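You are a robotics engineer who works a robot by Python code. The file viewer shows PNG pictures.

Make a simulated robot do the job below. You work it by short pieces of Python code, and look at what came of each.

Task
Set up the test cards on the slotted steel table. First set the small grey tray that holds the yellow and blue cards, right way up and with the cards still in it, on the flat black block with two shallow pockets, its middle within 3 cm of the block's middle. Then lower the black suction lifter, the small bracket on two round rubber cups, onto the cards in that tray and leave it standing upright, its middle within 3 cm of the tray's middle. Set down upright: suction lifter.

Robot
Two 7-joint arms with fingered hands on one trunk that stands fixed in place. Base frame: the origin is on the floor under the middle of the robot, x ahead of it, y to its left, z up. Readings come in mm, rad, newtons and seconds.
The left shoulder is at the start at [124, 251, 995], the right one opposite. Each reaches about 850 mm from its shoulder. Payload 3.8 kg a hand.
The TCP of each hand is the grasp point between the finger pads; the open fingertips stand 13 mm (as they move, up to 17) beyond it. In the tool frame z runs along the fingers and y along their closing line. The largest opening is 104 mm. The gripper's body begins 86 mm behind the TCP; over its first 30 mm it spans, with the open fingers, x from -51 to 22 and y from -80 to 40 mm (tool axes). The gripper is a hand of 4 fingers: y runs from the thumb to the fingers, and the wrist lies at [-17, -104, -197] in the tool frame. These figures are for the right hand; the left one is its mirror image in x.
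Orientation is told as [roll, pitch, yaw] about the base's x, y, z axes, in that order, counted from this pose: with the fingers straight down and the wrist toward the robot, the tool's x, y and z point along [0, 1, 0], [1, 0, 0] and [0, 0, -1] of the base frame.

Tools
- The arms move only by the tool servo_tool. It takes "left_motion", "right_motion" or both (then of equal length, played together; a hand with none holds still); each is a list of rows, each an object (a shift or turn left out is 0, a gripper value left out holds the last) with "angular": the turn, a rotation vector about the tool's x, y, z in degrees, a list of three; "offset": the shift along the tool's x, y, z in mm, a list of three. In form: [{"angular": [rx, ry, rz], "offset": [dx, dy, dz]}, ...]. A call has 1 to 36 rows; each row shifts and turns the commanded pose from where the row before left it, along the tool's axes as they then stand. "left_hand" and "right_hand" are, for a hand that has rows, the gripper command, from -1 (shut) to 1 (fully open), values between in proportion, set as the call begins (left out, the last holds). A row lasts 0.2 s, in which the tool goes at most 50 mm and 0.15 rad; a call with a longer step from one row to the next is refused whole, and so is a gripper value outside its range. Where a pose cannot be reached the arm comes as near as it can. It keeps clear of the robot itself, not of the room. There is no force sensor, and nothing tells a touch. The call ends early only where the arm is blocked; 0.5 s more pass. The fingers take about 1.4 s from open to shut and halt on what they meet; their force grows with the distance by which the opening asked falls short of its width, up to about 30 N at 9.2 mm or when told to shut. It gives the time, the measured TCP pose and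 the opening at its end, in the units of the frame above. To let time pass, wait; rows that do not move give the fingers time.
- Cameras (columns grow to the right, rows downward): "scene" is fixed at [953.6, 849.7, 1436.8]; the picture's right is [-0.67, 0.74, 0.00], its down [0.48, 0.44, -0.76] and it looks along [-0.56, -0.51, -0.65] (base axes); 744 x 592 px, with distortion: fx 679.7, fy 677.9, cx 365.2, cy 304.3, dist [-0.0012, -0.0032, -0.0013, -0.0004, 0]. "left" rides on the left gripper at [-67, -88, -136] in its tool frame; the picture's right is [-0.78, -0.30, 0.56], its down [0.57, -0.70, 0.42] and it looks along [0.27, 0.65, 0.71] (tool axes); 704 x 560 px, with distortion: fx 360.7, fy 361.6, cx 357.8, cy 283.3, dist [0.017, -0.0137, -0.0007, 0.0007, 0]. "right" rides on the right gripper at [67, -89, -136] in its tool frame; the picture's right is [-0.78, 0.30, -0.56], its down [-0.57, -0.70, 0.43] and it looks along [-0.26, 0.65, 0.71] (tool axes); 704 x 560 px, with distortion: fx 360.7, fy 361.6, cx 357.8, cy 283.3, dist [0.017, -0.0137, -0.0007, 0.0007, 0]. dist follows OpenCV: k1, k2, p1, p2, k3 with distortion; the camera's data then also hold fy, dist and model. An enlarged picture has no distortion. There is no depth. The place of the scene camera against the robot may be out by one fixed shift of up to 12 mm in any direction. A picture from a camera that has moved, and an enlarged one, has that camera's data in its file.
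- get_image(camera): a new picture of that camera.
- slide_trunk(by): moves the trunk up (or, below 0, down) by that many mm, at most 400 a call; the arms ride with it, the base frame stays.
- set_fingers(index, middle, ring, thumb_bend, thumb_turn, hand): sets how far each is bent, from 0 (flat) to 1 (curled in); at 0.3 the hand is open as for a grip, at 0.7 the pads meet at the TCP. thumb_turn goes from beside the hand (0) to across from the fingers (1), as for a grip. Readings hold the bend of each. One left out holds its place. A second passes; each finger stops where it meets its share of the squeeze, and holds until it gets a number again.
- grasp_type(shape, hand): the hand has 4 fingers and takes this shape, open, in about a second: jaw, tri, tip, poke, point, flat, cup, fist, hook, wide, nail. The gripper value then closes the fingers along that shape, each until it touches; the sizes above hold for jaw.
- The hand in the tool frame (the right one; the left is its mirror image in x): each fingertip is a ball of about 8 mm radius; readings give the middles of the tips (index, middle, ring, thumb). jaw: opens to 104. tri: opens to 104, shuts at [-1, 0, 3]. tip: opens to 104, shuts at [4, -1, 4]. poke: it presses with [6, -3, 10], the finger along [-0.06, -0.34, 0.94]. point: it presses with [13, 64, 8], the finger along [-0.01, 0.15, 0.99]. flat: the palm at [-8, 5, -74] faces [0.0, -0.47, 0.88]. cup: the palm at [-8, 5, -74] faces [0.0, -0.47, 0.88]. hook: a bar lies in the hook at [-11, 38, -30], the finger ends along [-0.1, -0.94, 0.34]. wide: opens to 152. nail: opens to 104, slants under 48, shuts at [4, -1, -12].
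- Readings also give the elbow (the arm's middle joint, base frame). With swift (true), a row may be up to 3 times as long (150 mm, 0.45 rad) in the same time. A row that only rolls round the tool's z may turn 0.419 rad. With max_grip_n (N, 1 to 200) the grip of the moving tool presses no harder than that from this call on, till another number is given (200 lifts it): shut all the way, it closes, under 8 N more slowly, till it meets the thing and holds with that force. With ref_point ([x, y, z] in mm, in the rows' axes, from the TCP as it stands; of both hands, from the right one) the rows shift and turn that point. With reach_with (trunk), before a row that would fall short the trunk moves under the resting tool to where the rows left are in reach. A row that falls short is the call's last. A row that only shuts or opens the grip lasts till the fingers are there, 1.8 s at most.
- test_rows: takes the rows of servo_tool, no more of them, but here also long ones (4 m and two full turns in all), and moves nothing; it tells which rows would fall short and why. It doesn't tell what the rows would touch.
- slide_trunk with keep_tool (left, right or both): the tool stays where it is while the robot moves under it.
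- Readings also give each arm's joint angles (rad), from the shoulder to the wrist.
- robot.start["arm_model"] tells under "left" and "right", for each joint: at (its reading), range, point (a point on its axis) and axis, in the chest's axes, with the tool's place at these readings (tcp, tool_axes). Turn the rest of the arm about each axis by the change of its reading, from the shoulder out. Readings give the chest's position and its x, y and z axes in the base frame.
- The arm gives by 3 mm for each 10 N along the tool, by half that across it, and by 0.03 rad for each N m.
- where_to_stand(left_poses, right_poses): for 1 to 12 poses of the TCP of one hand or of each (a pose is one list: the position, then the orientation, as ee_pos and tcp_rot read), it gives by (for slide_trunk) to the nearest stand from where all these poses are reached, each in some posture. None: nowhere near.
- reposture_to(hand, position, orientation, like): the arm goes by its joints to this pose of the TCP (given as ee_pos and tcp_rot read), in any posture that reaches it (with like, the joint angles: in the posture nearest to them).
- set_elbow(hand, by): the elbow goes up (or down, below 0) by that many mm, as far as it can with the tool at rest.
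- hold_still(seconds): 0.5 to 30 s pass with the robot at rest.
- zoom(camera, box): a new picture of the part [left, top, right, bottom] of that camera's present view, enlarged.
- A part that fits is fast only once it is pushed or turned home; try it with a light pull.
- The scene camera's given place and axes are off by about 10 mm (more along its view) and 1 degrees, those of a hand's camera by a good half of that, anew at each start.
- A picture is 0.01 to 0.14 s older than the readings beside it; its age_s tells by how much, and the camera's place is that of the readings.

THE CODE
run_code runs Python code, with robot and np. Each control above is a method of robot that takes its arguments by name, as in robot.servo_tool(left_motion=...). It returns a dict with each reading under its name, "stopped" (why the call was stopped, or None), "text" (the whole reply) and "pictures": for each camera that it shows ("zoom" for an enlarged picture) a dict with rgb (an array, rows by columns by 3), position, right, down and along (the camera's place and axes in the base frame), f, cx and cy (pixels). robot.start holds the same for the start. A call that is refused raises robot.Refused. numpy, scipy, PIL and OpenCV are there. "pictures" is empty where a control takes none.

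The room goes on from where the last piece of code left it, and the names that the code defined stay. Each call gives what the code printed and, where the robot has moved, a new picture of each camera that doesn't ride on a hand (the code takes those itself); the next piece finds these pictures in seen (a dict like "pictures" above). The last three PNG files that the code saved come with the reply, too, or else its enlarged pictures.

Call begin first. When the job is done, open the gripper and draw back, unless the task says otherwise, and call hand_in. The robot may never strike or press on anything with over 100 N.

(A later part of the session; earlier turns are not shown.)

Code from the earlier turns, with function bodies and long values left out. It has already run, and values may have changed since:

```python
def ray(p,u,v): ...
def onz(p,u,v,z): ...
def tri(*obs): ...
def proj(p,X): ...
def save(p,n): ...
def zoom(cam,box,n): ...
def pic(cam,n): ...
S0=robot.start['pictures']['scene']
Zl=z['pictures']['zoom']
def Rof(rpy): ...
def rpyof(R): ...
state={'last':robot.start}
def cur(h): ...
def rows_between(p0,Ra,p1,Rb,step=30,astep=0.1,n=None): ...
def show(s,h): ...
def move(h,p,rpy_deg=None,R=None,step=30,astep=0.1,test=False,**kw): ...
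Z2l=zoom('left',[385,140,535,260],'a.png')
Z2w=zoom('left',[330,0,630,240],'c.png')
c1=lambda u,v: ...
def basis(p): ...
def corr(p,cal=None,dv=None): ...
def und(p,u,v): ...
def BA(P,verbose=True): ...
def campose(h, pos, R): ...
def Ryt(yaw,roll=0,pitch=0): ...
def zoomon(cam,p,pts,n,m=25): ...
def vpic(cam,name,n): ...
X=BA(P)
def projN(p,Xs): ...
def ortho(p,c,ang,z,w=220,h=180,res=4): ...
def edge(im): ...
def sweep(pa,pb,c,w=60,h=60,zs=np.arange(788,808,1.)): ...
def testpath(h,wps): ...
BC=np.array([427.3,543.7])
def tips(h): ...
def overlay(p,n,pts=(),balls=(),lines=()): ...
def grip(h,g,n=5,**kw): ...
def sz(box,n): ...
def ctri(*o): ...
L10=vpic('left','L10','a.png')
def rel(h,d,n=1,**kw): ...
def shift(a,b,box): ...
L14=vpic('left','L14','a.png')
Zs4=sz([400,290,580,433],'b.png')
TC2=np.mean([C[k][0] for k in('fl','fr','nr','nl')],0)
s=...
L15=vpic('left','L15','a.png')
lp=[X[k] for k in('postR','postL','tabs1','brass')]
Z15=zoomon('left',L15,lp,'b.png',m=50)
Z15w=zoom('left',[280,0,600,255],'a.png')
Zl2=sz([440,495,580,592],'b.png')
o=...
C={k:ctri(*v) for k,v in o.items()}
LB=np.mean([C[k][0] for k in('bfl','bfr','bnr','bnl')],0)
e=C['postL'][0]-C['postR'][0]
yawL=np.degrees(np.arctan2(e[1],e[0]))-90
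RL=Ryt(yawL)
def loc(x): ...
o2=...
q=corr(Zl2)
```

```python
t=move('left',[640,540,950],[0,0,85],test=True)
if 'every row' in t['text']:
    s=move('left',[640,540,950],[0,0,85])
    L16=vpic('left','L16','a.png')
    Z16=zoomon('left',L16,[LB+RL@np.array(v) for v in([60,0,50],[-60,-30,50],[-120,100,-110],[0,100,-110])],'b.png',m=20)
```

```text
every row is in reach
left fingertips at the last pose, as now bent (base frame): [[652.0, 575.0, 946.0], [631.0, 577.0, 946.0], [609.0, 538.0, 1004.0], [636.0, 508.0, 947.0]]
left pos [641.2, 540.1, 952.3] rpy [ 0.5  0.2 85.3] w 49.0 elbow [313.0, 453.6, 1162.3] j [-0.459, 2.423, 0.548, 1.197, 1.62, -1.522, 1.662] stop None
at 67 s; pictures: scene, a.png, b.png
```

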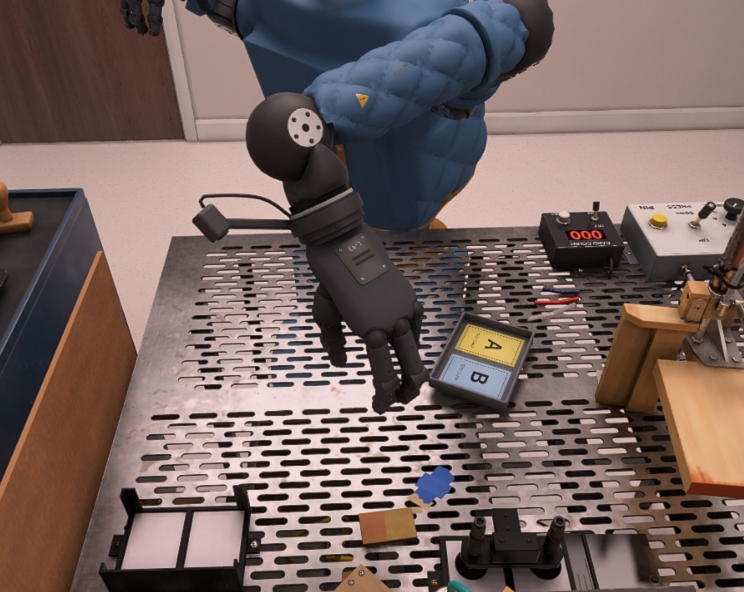

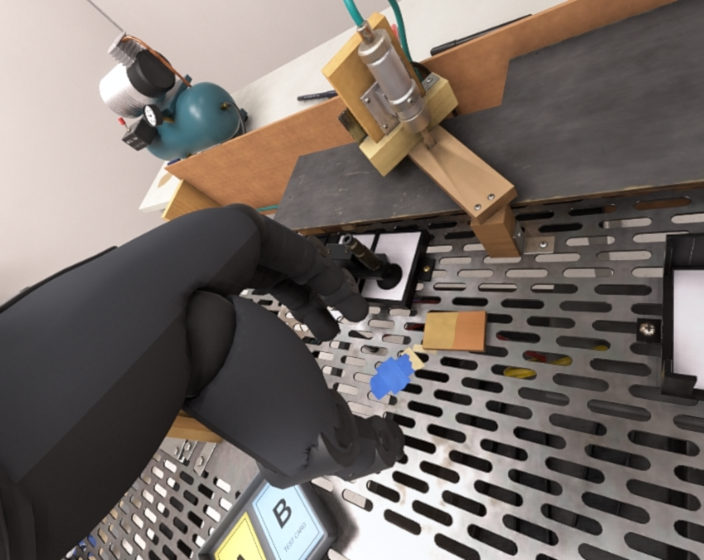

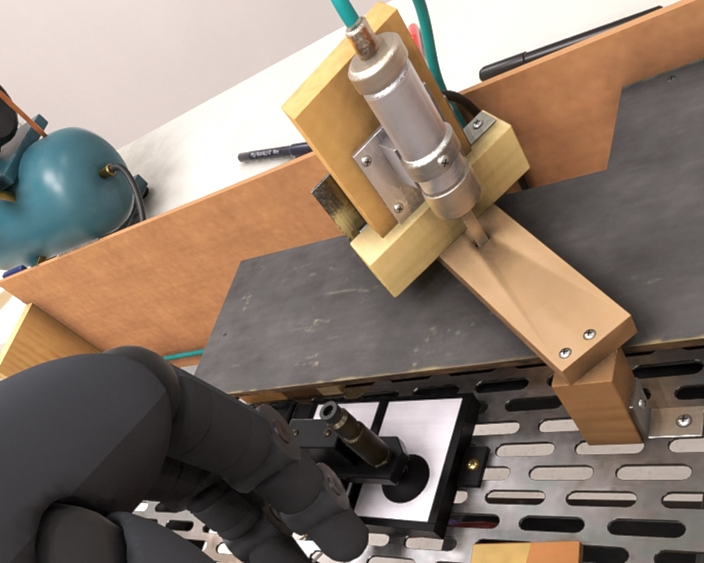

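```python
o2=dict(woodA=[(Z15w,316,282),(Z2w,313,331),(Z16,395,297)],woodB=[(Z15w,286,235),(Z2w,301,298),(Z16,369,268)],woodC=[(Z15w,254,230),(Z2w,266,291),(Z16,351,244)],
 upTopL=[(Z15w,185,54),(Z2w,224,158),(Z16,283,107)],upTopR=[(Z15w,210,58),(Z2w,250,162),(Z16,295,122)],armend=[(Z15w,579,265),(Z2w,530,328),(Z16,561,372)],rod=[(Z15w,407,203),(Z2w,390,270),(Z16,483,244)],
 cyltop=[(Z2w,318,72),(Z16,356,26)],scr=[(Z15w,283,106),(Z2w,298,197),(Z16,366,161)],postR=[(Z15,349,178),(Z16,329,412)],brass=[(Z15,557,270),(Z16,472,465)])
for k,v in o2.items(): x,r_=ctri(*v);print(k,loc(x),r_)
x,r_=ctri((Zl2,355,522),(Z16,283,107));print(loc(x),r_)
x,r_=ctri((Zl2,355,522),(Z16,295,122));print(loc(x),r_)
print('deck edge',[loc(onz(corr(Z16),u,v,845)) for u,v in[(230,391),(400,377),(530,360)]])
```

```text
woodA [-33.9  79.4 867.4] [1.1, 0.9, 0.3]
woodB [-35.7  75.5 896.5] [1.9, 1.2, 0.9]
woodC [-15.8  96.2 894.2] [0.6, 0.5, 0.6]
upTopL [-23.6 109.7 968.4] [0.7, 0.7, 0.2]
upTopR [-36.7  95.6 967.7] [1.2, 1.3, 0.1]
armend [-137.7   22.3  868.9] [0.7, 0.5, 0.2]
rod [-78.1 107.2 864.7] [0.5, 0.4, 0.2]
cyltop [-78.2 108.5 985.2] [0.2, 0.2]
scr [-49.7 103.8 933.4] [0.6, 0.8, 0.2]
postR [-33.7  -3.1 885.9] [0.4, 0.4]
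brass [-69.7   9.3 804.5] [0.6, 0.6]
[-37.8  96.1 975.2] [1.6, 1.6]
[-37.9  94.  968.6] [0.1, 0.1]
deck edge [array([105.4,  42.3, 845. ]), array([-35.2,  42.9, 845. ]), array([-109.5,   46.8,  845. ])]
at 67 s; pictures: none, as the robot has not moved
```

```python
s=move('left',[580,650,960],[0,0,yawL])
print(s['left_bend'])
def sf(**kw):
    s=robot.set_fingers(hand='left',**kw);state['last']=s;print(s['left_bend'],s['left_width'],s['left_fingertips']);return s
s=sf(ring=0.1)
s=sf(index=0.56,middle=0.56,thumb_bend=0.56)
Zs=sz([380,330,600,505],'a.png');L17=vpic('left','L17','b.png')
```

```text
left pos [578.3, 652.4, 957.9] rpy [-0.2 -0.5 42.4] w 49.0 elbow [192.9, 551.2, 1100.1] j [-0.086, 1.92, 0.487, 1.349, 1.447, -1.222, 0.731] stop None
[0.5, 0.5, 0.95, 0.51, 1.0]
[0.5, 0.5, 0.9, 0.49, 1.0] 54.0 [[-9.3, 33.3, 3.9], [11.0, 34.9, 4.6], [30.4, -5.4, -45.4], [-0.3, -35.5, 3.5]]
[0.55, 0.56, 0.82, 0.56, 1.0] 38.8 [[-9.2, 26.2, 4.3], [10.2, 25.8, 3.5], [29.9, 1.1, -33.4], [-0.8, -27.5, 2.7]]
at 72 s; pictures: scene, a.png, b.png
```

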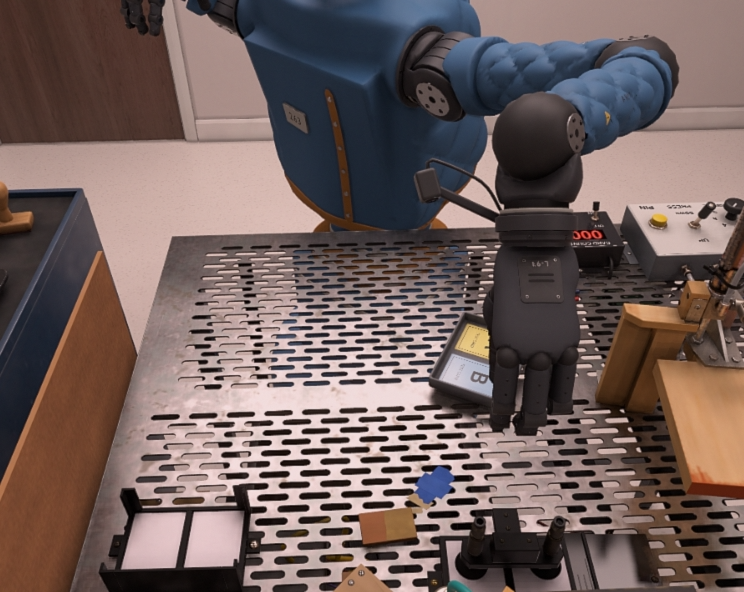

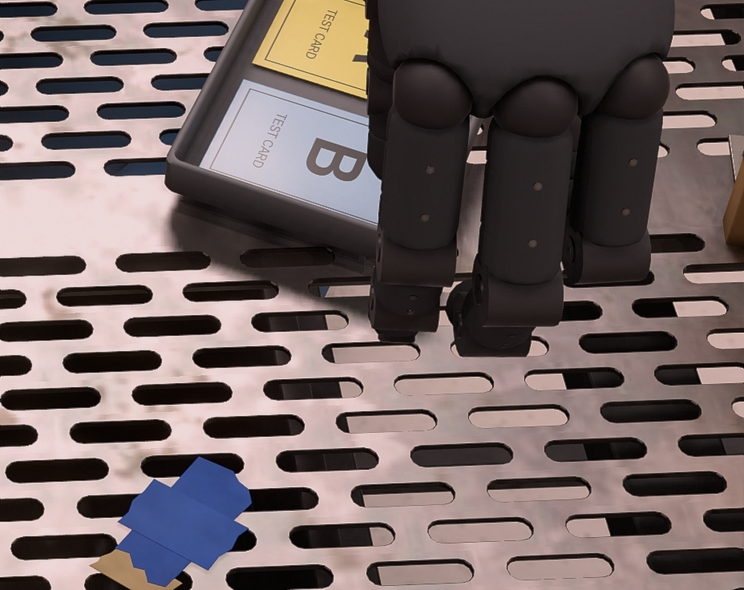

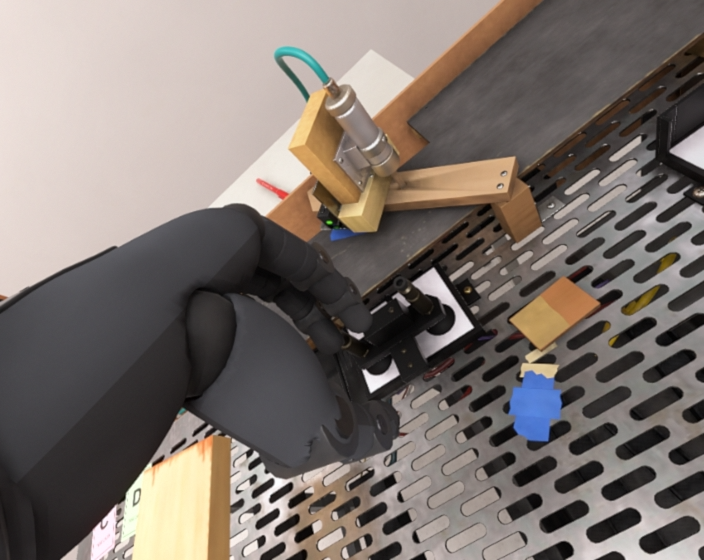

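```python
s=robot.grasp_type(shape='jaw',hand='left');state['last']=s;print(s['left_bend'],s['left_fingertips'])
s=sf(index=0.55,middle=0.55,thumb_bend=0.55,ring=0.1)
s=robot.hold_still(seconds=2);state['last']=s;print(s['left_bend'],s['left_width'],s['left_fingertips'])
Zs=sz([420,330,640,505],'a.png');L17=vpic('left','L17','b.png')
```

```text
[0.33, 0.31, 0.32, 0.34, 0.98] [[-12.2, 56.5, 3.0], [11.3, 59.4, 3.7], [34.5, 56.0, 0.9], [0.6, -60.4, 0.8]]
[0.41, 0.46, 0.14, 0.36, 0.98] 79.0 [[-11.3, 43.0, 5.6], [11.1, 38.0, 4.6], [36.9, 80.9, -8.9], [-0.7, -50.6, 3.7]]
[0.48, 0.55, 0.1, 0.47, 0.97] 49.2 [[-10.6, 33.6, 5.8], [11.2, 26.8, 3.8], [36.3, 86.0, -12.5], [-4.2, -29.8, 4.4]]
at 76 s; pictures: scene, a.png, b.png
```

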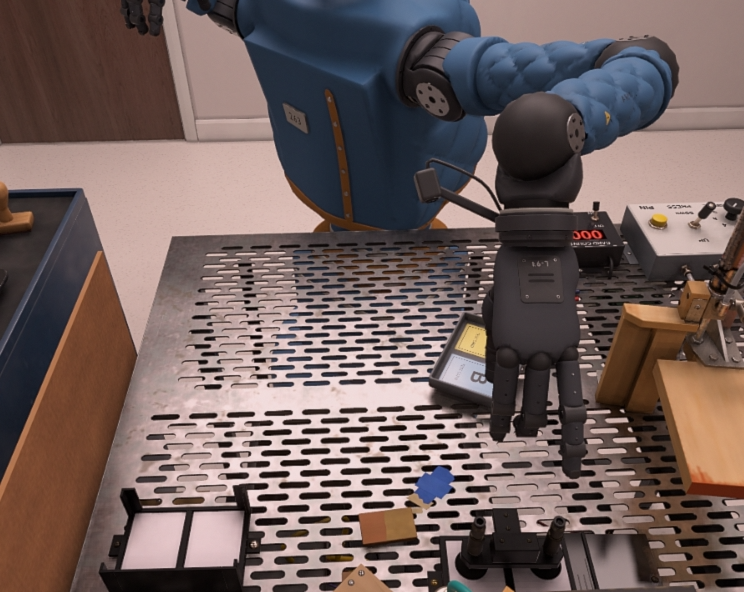

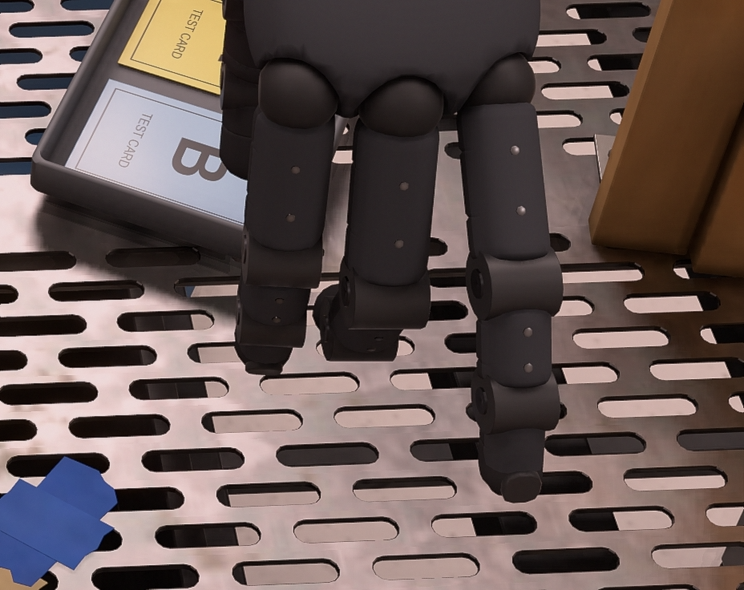

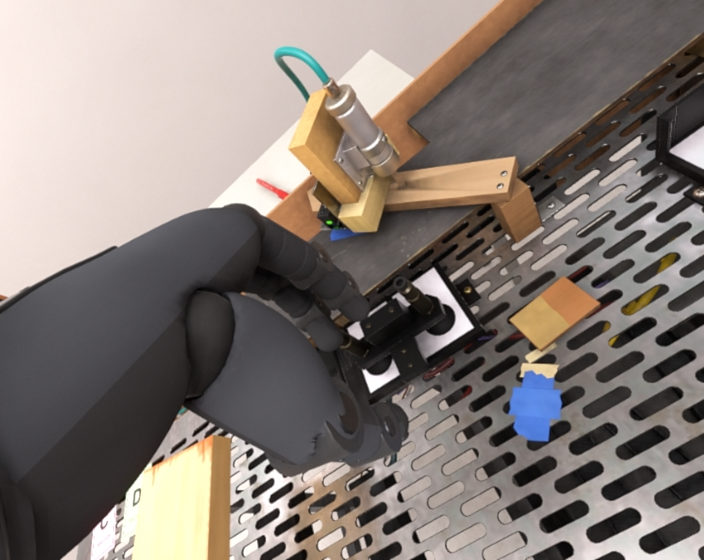

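```python
s=robot.servo_tool(left_motion=[{}]*5,max_grip_n=16);state['last']=s;print(s['left_bend'],s['left_width'],s['left_fingertips'])
s=robot.hold_still(seconds=2);state['last']=s;print(s['left_bend'],s['left_width'],s['left_fingertips'])
s=sf(index=0.55,middle=0.55,thumb_bend=0.55,ring=0.1,thumb_turn=1.0)
s=robot.hold_still(seconds=2);state['last']=s;print(s['left_bend'],s['left_width'],s['left_fingertips'])
```

```text
[0.48, 0.55, 0.1, 0.47, 0.97] 48.1 [[-9.9, 32.9, 5.6], [11.2, 26.8, 3.8], [36.3, 86.0, -12.5], [-4.2, -29.8, 4.4]]
[0.48, 0.55, 0.1, 0.47, 0.97] 48.1 [[-9.9, 32.9, 5.6], [11.2, 26.8, 3.8], [36.3, 86.0, -12.5], [-4.2, -29.8, 4.4]]
[0.54, 0.55, 0.1, 0.5, 1.0] 42.9 [[-9.5, 28.5, 4.0], [11.2, 26.8, 3.8], [36.3, 86.0, -12.5], [-0.3, -28.4, 3.7]]
[0.55, 0.55, 0.1, 0.5, 1.0] 41.3 [[-9.8, 27.3, 3.7], [11.2, 26.8, 3.8], [36.3, 86.0, -12.5], [-0.3, -28.4, 3.7]]
at 82 s; pictures: scene
```

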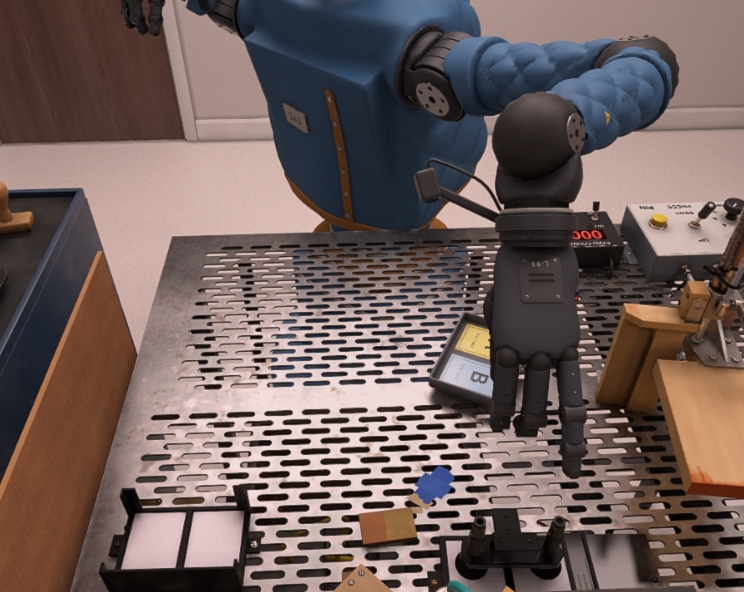

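```python
def wait(t):
    s=robot.hold_still(seconds=t);state['last']=s;print('  ',s['left_bend'],s['left_width'],s['left_fingertips']);return s
s=sf(index=0.7,middle=0.7,thumb_bend=0.7);wait(1);wait(1)
s=sf(index=0.55,middle=0.55,thumb_bend=0.55);wait(1);wait(1);wait(1)
```

```text
[0.64, 0.66, 0.1, 0.7, 1.0] 7.3 [[-7.7, 14.2, 4.5], [11.1, 11.8, 5.3], [36.3, 86.0, -12.5], [-0.7, -7.2, 2.4]]
   [0.7, 0.7, 0.1, 0.71, 1.0] 2.8 [[-7.0, 8.1, 4.0], [11.3, 7.7, 3.4], [36.3, 86.0, -12.5], [0.6, -7.9, 3.3]]
   [0.7, 0.7, 0.1, 0.71, 1.0] 2.6 [[-7.0, 8.1, 4.0], [11.3, 7.7, 3.4], [36.3, 86.0, -12.5], [0.6, -7.9, 3.3]]
[0.6, 0.58, 0.1, 0.53, 1.0] 34.8 [[-9.4, 21.0, 4.0], [11.0, 22.9, 3.6], [36.3, 86.0, -12.5], [-0.4, -27.9, 3.3]]
   [0.55, 0.55, 0.1, 0.51, 1.0] 41.3 [[-8.4, 26.9, 4.1], [11.1, 27.5, 4.0], [36.3, 86.0, -12.5], [-0.4, -27.9, 3.3]]
   [0.55, 0.55, 0.1, 0.51, 1.0] 41.3 [[-8.4, 26.9, 4.1], [11.1, 27.5, 4.0], [36.3, 86.0, -12.5], [-0.4, -27.9, 3.3]]
   [0.55, 0.55, 0.1, 0.51, 1.0] 41.3 [[-8.4, 26.9, 4.1], [11.1, 27.5, 4.0], [36.3, 86.0, -12.5], [-0.4, -27.9, 3.3]]
at 89 s; pictures: scene
```

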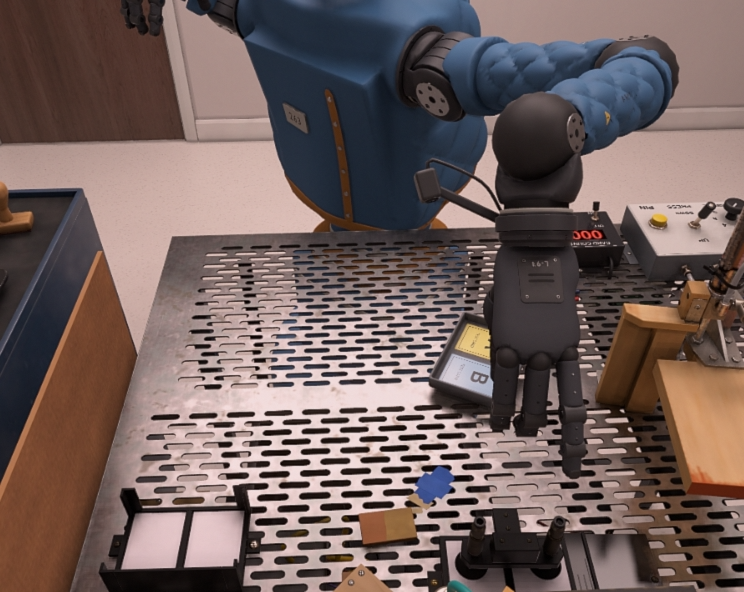

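```python
GL=LB+RL@np.array([-0.7,0,0])
s=move('left',[GL[0],GL[1],950],R=RL,step=20)
s=move('left',[GL[0],GL[1],910],R=RL,step=10)
print([loc(t) for t in tips('left')])
L18=vpic('left','L18','a.png');Zs=sz([420,420,640,592],'b.png')
lb=[C[k][0] for k in('bfl','bfr','bnr','bnl','postR','postL')]
Z18=zoomon('left',L18,lb,'c.png',m=70);overlay(Z18,'c.png',lb,tips('left'))
```

```text
left pos [633.5, 719.9, 951.7] rpy [-0.3  0.2 42.4] w 41.3 elbow [289.6, 506.1, 1102.3] j [-0.592, 2.169, 0.668, 0.656, 1.841, -1.07, 0.318] stop None
left pos [634.4, 717.4, 907.7] rpy [-0.1  0.4 42.9] w 41.3 elbow [280.5, 517.1, 1091.3] j [-0.606, 2.114, 0.634, 0.78, 1.791, -0.983, 0.419] stop None
[array([ -9.7,  26.4, 903.4]), array([  9.8,  27. , 903.5]), array([ 35.2,  85.5, 919.5]), array([ -1.9, -28.4, 904.6])]
at 93 s; pictures: scene, a.png, b.png, c.png
```

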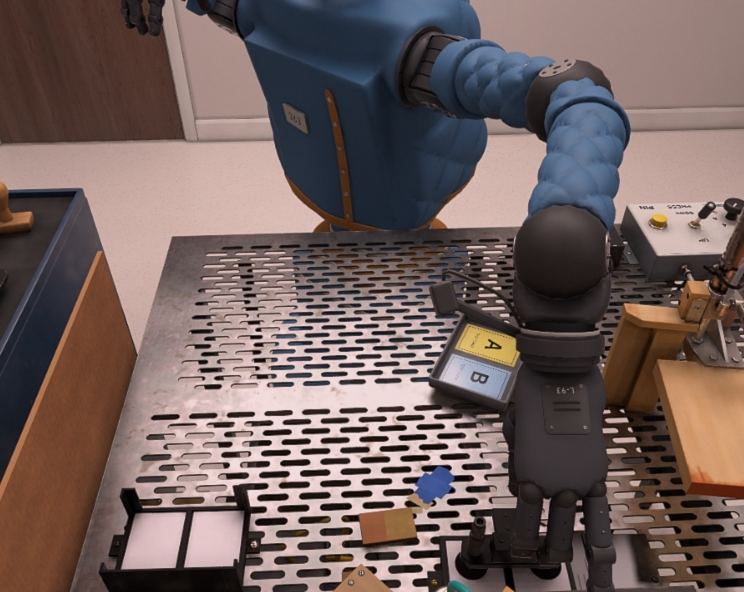

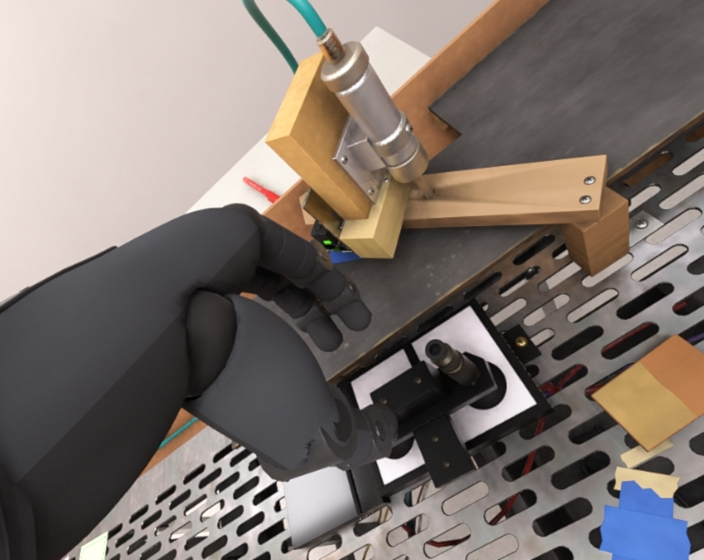

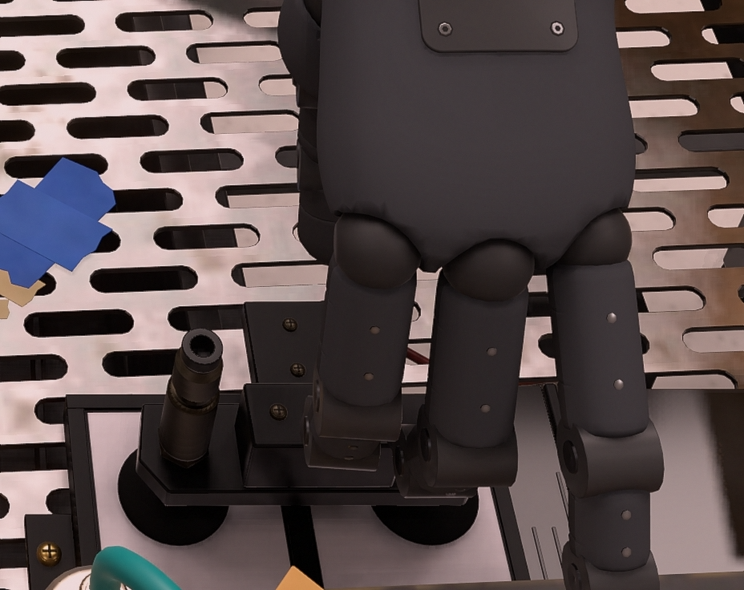

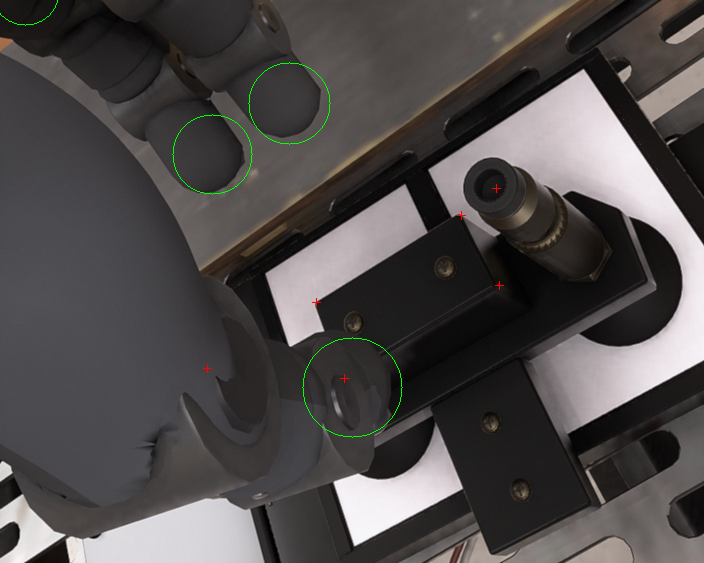

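```python
s=move('left',[GL[0],GL[1],875],R=RL,step=7)
print([loc(t) for t in tips('left')])
s=move('left',[GL[0],GL[1],862],R=RL,step=4)
print([loc(t) for t in tips('left')])
L19=vpic('left','L19','a.png');Zs=sz([420,420,640,592],'b.png')
Z19=zoomon('left',L19,lb,'c.png',m=70);overlay(Z19,'c.png',lb,tips('left'))
```

```text
left pos [636.1, 718.6, 874.2] rpy [ 0.4  0.  42.9] w 41.3 elbow [276.4, 524.2, 1083.1] j [-0.628, 2.08, 0.606, 0.857, 1.749, -0.911, 0.487] stop None
[array([ -9.9,  28.5, 870. ]), array([  9.6,  29. , 870.3]), array([ 34.9,  87.4, 887. ]), array([ -2.2, -26.3, 870.9])]
left pos [632.8, 716.5, 863.4] rpy [-0.2  0.1 42.3] w 41.3 elbow [270.0, 529.9, 1076.3] j [-0.632, 2.058, 0.602, 0.887, 1.742, -0.885, 0.492] stop None
[array([ -9.6,  24.6, 859.3]), array([  9.9,  25.3, 859.3]), array([ 34.8,  84. , 875.7]), array([ -1.2, -30.2, 860.1])]
at 95 s; pictures: scene, a.png, b.png, c.png
```

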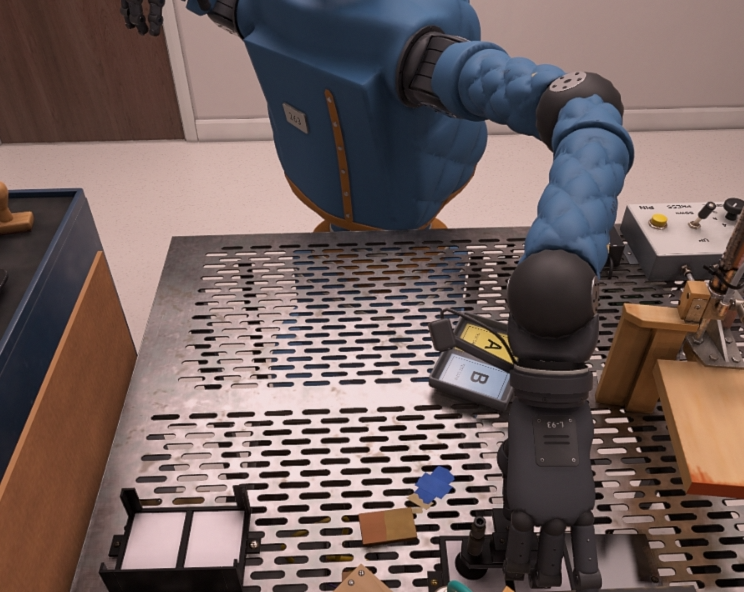

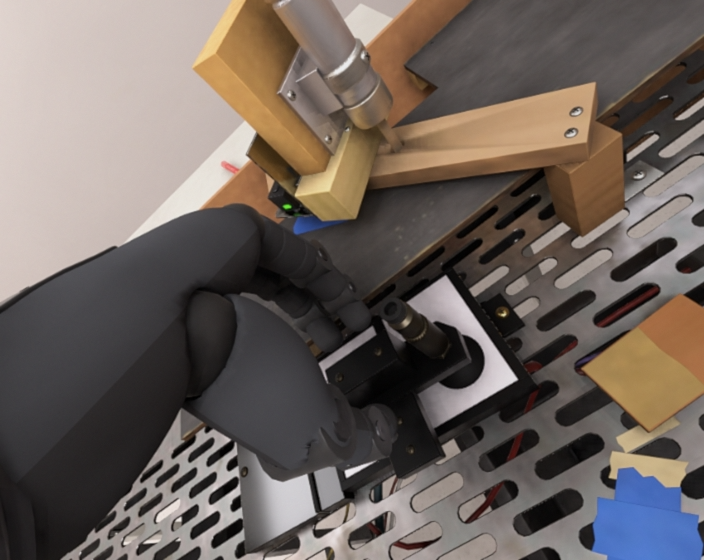

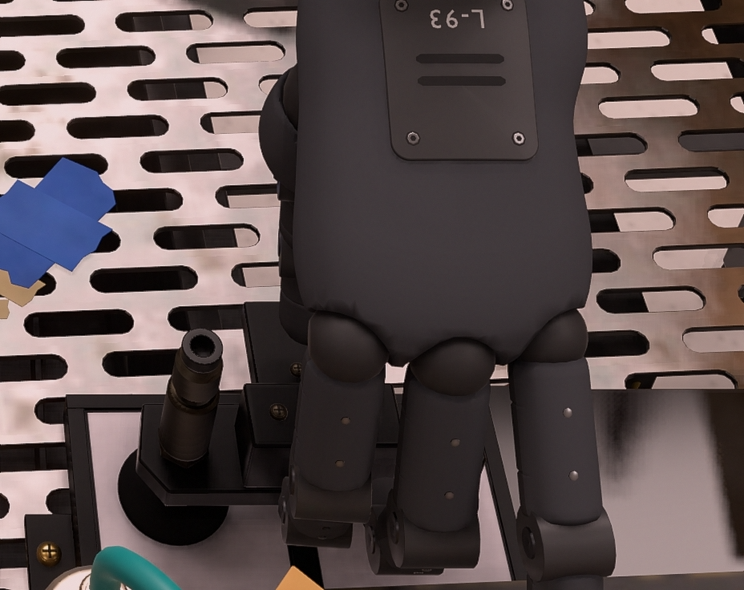

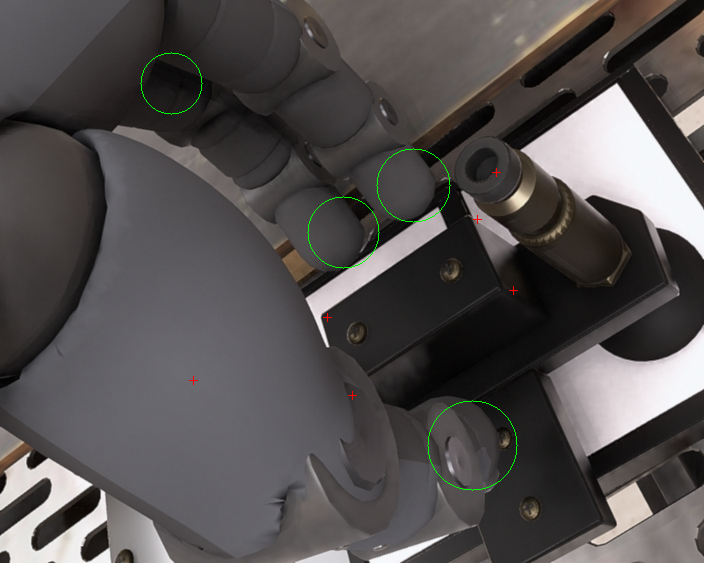

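```python
s=move('left',[GL[0],GL[1],854.5],R=RL,step=3)
print([loc(t) for t in tips('left')])
s=sf(index=0.6,middle=0.6,thumb_bend=0.59);wait(1)
print([loc(t) for t in tips('left')])
L20=vpic('left','L20','a.png');Z20=zoomon('left',L20,lb,'c.png',m=70);overlay(Z20,'c.png',lb,tips('left'))
```

```text
left pos [635.9, 718.0, 853.7] rpy [-0.2 -0.5 43. ] w 41.3 elbow [270.3, 528.4, 1075.9] j [-0.649, 2.058, 0.595, 0.892, 1.733, -0.859, 0.52] stop None
[array([-10.3,  28. , 849.9]), array([  9.2,  28.5, 849.9]), array([ 34.8,  86.7, 866.9]), array([ -2.6, -26.8, 850.2])]
[0.6, 0.59, 0.1, 0.52, 1.0] 30.2 [[-8.8, 20.5, 3.9], [11.2, 20.7, 4.3], [36.3, 86.0, -12.5], [0.5, -23.0, 3.3]]
   [0.6, 0.59, 0.1, 0.52, 1.0] 30.2 [[-8.8, 20.5, 3.9], [11.2, 20.7, 4.3], [36.3, 86.0, -12.5], [0.5, -23.0, 3.3]]
[array([-10.6,  21.5, 849.6]), array([  9.4,  21.6, 849.2]), array([ 34.9,  86.7, 866.5]), array([ -1.6, -22. , 849.8])]
at 99 s; pictures: scene, a.png, c.png
```

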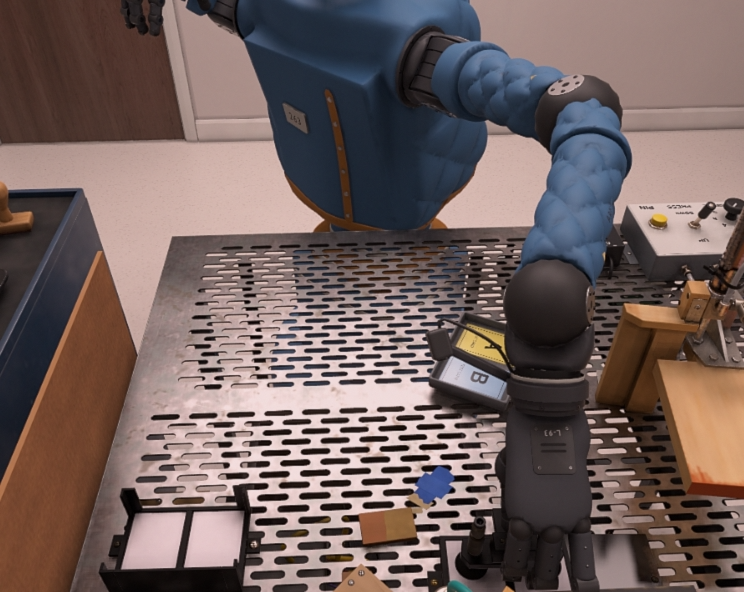

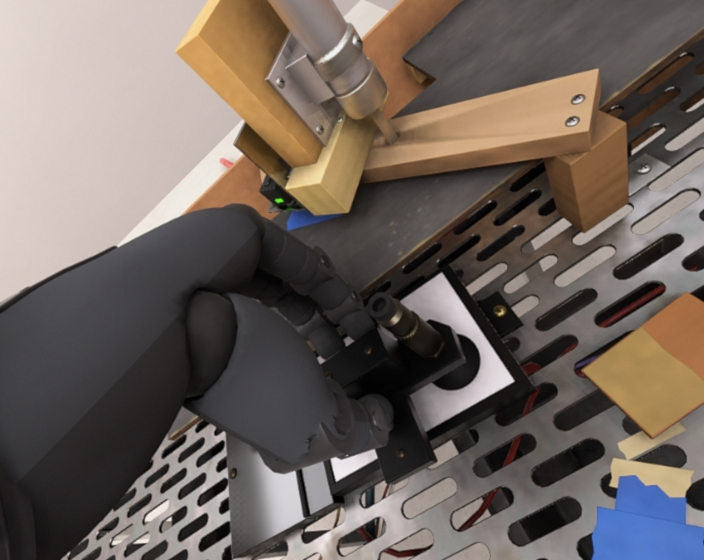

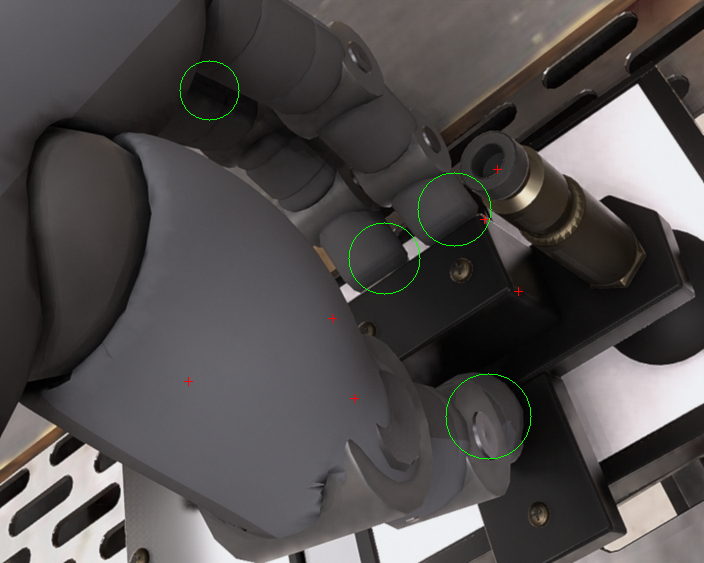

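```python
s=sf(index=0.72,middle=0.72,thumb_bend=0.72);wait(1);wait(1)
show(state['last'],'left')
print([loc(t) for t in tips('left')])
L21=vpic('left','L21','a.png');Z21=zoomon('left',L21,lb,'c.png',m=70);overlay(Z21,'c.png',lb,tips('left'));Zs=sz([420,420,640,592],'b.png')
```

```text
[0.61, 0.62, 0.1, 0.68, 1.0] 16.9 [[-7.7, 18.5, 5.7], [10.5, 17.5, 5.1], [36.3, 86.0, -12.5], [0.4, -12.2, 3.4]]
   [0.61, 0.62, 0.1, 0.68, 1.0] 16.9 [[-7.7, 18.5, 5.7], [10.5, 17.5, 5.1], [36.3, 86.0, -12.5], [0.4, -12.2, 3.4]]
   [0.61, 0.62, 0.1, 0.68, 1.0] 16.9 [[-7.7, 18.5, 5.7], [10.5, 17.5, 5.1], [36.3, 86.0, -12.5], [0.4, -12.2, 3.4]]
left pos [635.6, 718.4, 853.5] rpy [-0.2 -0.6 43. ] w 16.9 elbow [270.3, 528.4, 1075.9] j [-0.653, 2.058, 0.597, 0.89, 1.735, -0.857, 0.518] stop None
[array([ -9.1,  19.7, 848. ]), array([  9.1,  18.6, 848.6]), array([ 35.3,  86.8, 866.8]), array([ -1.2, -11.1, 850. ])]
at 102 s; pictures: scene, a.png, c.png, b.png
```

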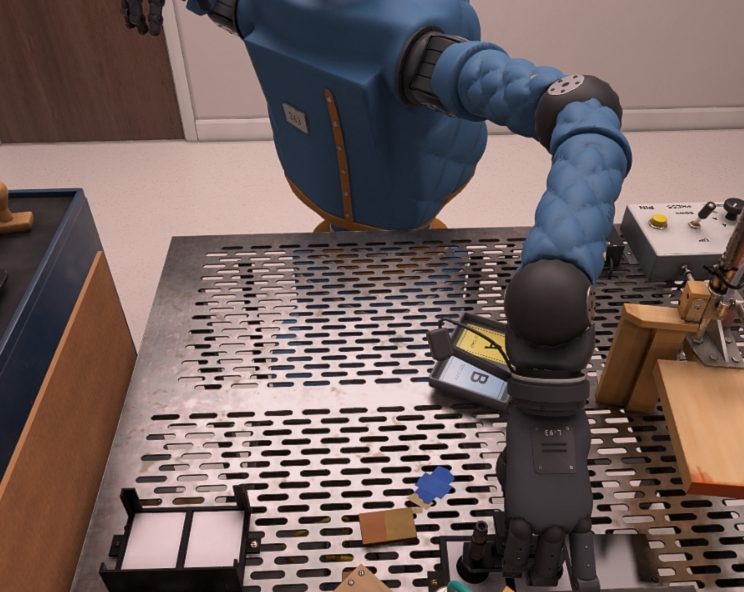

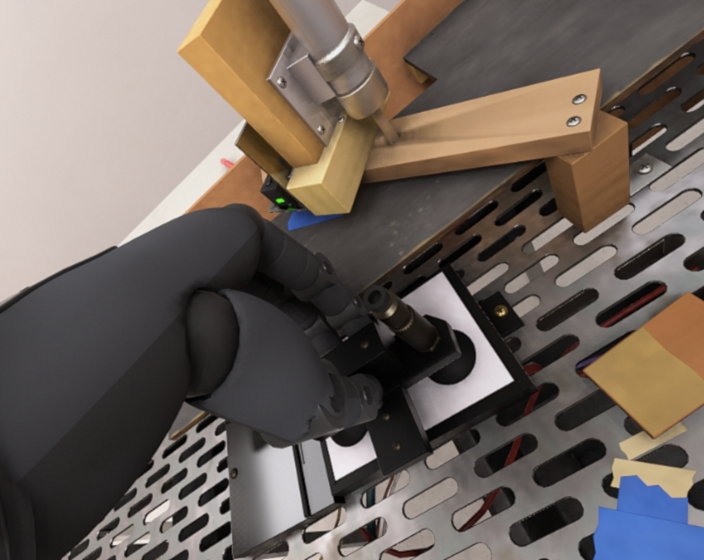

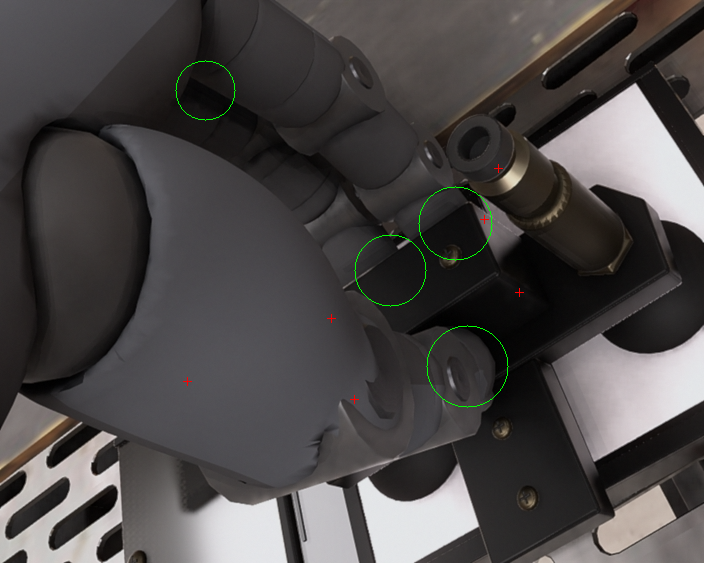

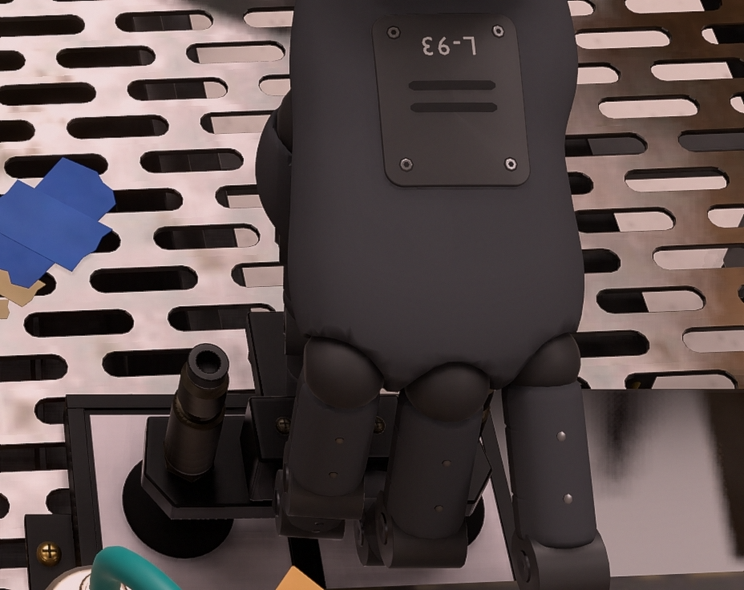

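```python
pG,RG=cur('left')
s=rel('left',[0,0,15],5);print(s['left_bend'],s['left_fingertips'])
L22=vpic('left','L22','a.png');Z22=zoom('left',[300,250,560,500],'c.png');Z22['cam']='left';Z22['view']='L22';Zs=sz([420,420,640,592],'b.png')
```

```text
left pos [633.9, 718.7, 868.5] rpy [-0.2 -0.5 43. ] w 16.6 elbow [273.2, 527.3, 1077.5] j [-0.632, 2.066, 0.604, 0.873, 1.744, -0.888, 0.497] stop None
[0.61, 0.62, 0.1, 0.68, 1.0] [[-7.7, 18.5, 5.7], [10.5, 17.5, 5.1], [36.3, 86.0, -12.5], [0.4, -12.2, 3.4]]
at 104 s; pictures: scene, a.png, c.png, b.png
```

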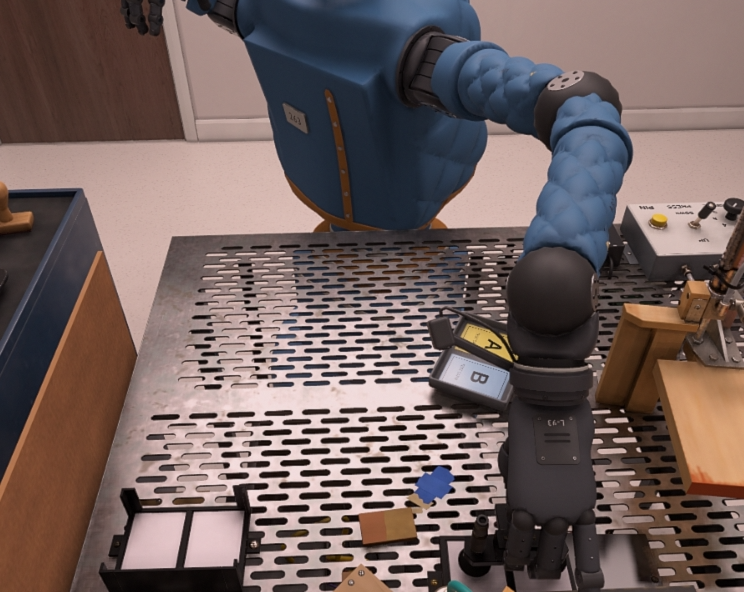

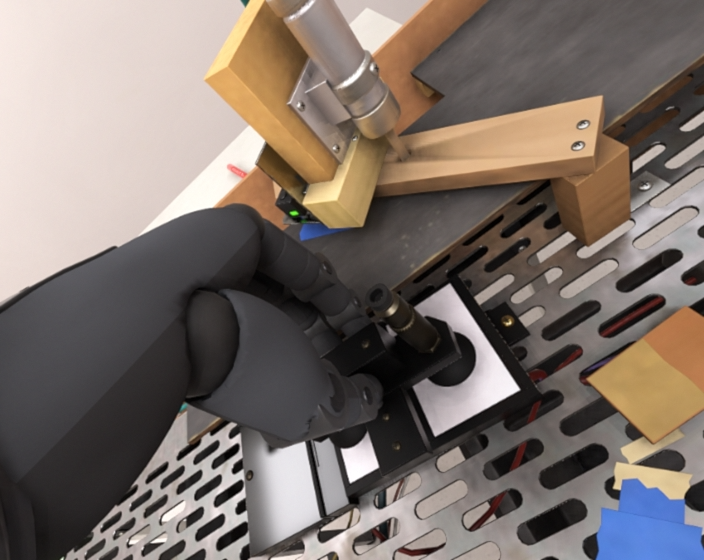

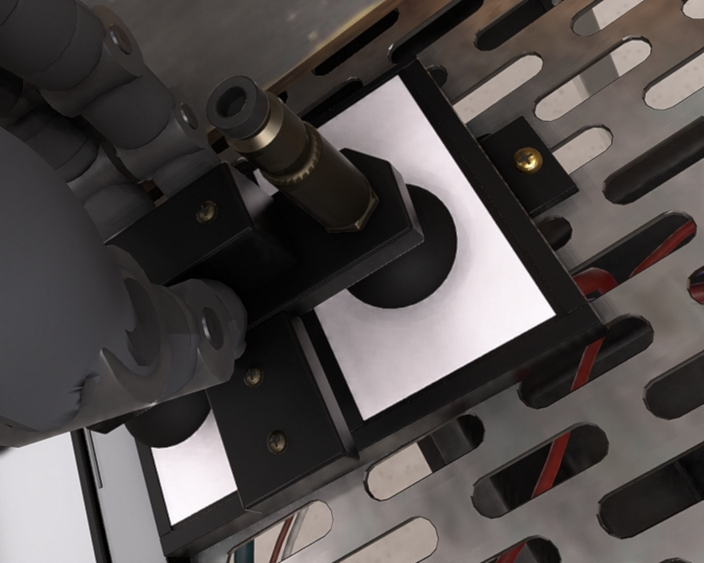

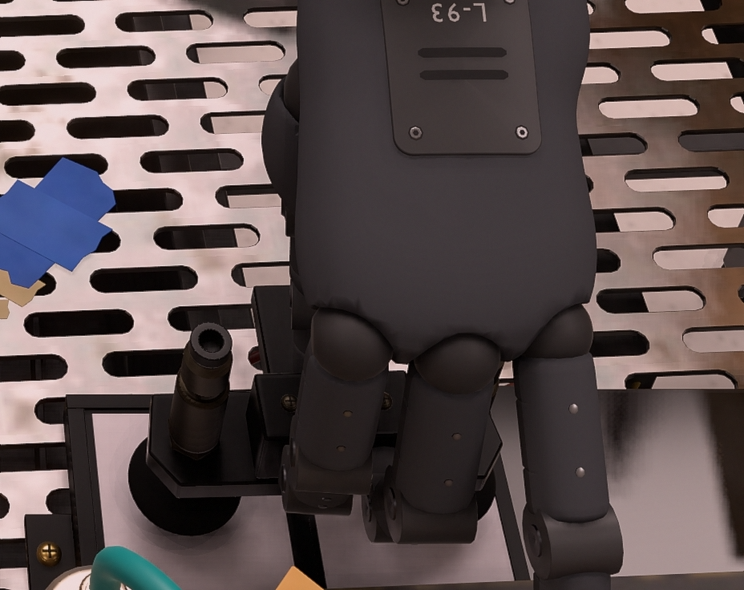

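```python
s=rel('left',[0,0,45],6)
print('board far corner',ctri((S0,688,485),(L14,443,73)))
print('board near corner',ctri((S0,657,361),(L14,336,203)))
print('post top',ctri((S0,622,316),(L10,203,152)),onz(corr(S0),622,316,920))
p,R=cur('left')
s=move('left',[p[0]-45,p[1]-60,915],step=12)
L23=vpic('left','L23','a.png');Zs=sz([420,380,640,555],'b.png')
```

```text
left pos [635.5, 720.7, 913.5] rpy [-0.3 -0.5 43. ] w 16.6 elbow [281.1, 517.2, 1092.2] j [-0.595, 2.112, 0.634, 0.782, 1.782, -0.981, 0.419] stop None
board far corner (array([505.3  , 809.909, 899.891]), [1.4, 1.4])
board near corner (array([385.637, 722.839, 903.479]), [0.7, 0.7])
post top (array([369.326, 669.903, 909.548]), [11.5, 11.5]) [364.182 668.455 920.   ]
left pos [590.4, 658.8, 916.4] rpy [-0.2 -0.3 43. ] w 16.6 elbow [203.8, 550.2, 1092.1] j [-0.187, 1.92, 0.468, 1.332, 1.445, -1.117, 0.77] stop None
at 107 s; pictures: scene, a.png, b.png
```

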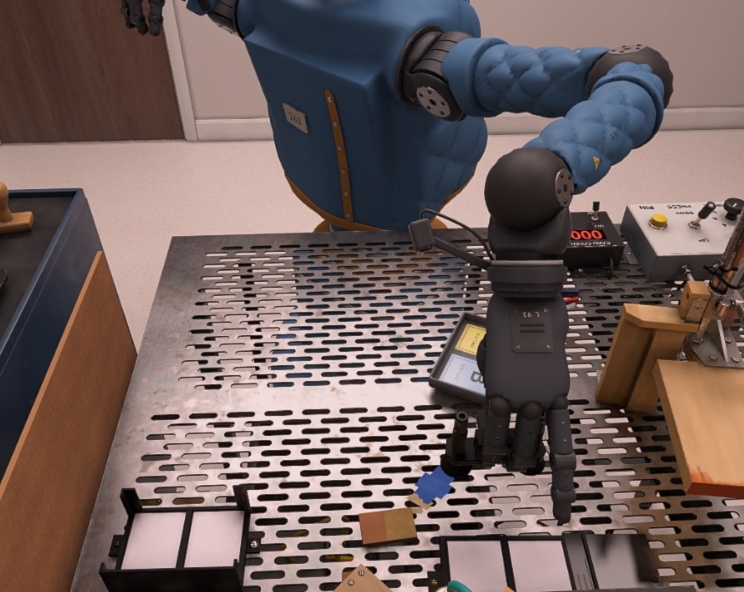

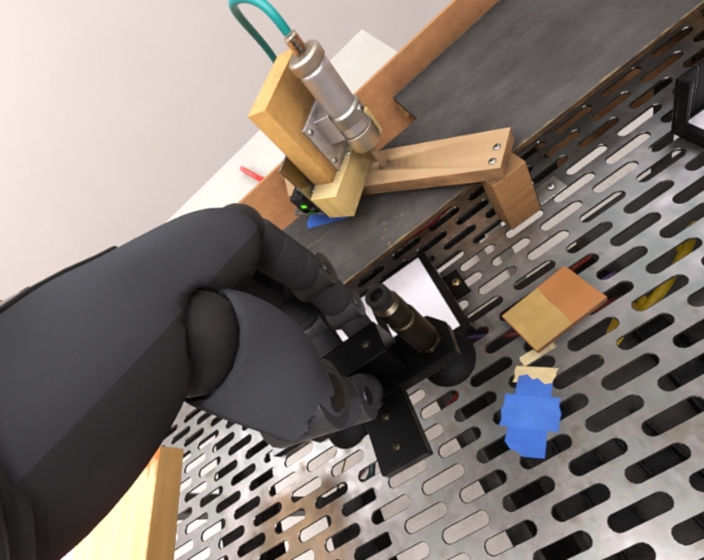

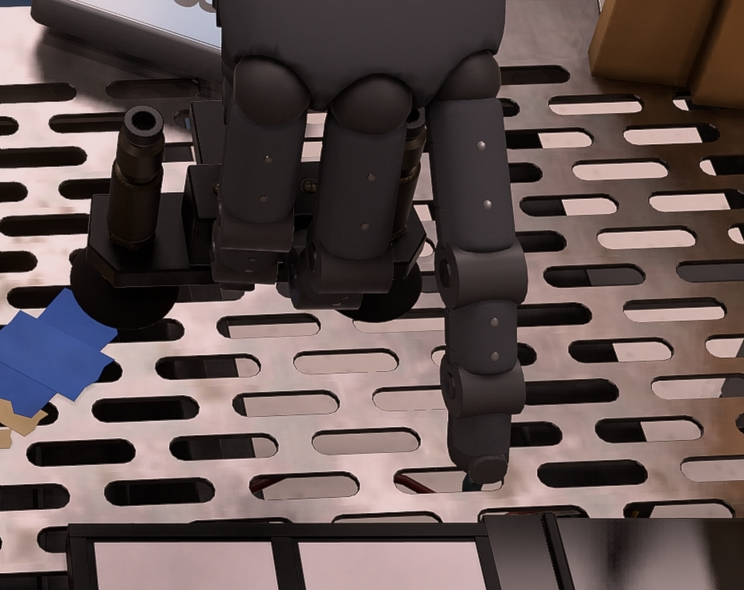

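```python
print('post foot',[onz(corr(L14),u,v,800) for u,v in[(394,299),(383,303),(360,328)]])
RP=Ryt(107.3)
CC=np.array([425.6,548.8])
testpath('left',[([485,548,910],RP),([*CC,905],RP),([*CC,852],RP)])
s=move('left',[485,548,910],R=RP,step=12,astep=0.06)
s=move('left',[*CC,900],R=RP,step=10)
L24=vpic('left','L24','a.png');Z24=zoom('left',[300,260,560,500],'c.png');Z24['cam']='left';Z24['view']='L24';Zs=sz([400,250,620,425],'b.png')
```

```text
post foot [array([382.093, 672.786, 800.   ]), array([369.089, 672.902, 800.   ]), array([339.008, 653.949, 800.   ])]
6 every row is in reach
left fingertips at the last pose, as now bent (base frame): [[427.0, 571.0, 846.0], [409.0, 565.0, 846.0], [364.0, 622.0, 864.0], [427.0, 539.0, 848.0]]
left pos [483.4, 549.5, 908.8] rpy [  0.3  -0.4 107.3] w 16.7 elbow [207.3, 524.9, 1144.4] j [-0.066, 2.093, 0.335, 1.799, 1.524, -1.817, 2.218] stop None
left pos [426.4, 549.0, 900.6] rpy [ -0.1   0.3 107.1] w 16.7 elbow [155.6, 527.6, 1159.2] j [0.278, 2.126, -0.031, 2.014, 1.571, -1.721, 2.269] stop None
at 113 s; pictures: scene, a.png, c.png, b.png
```

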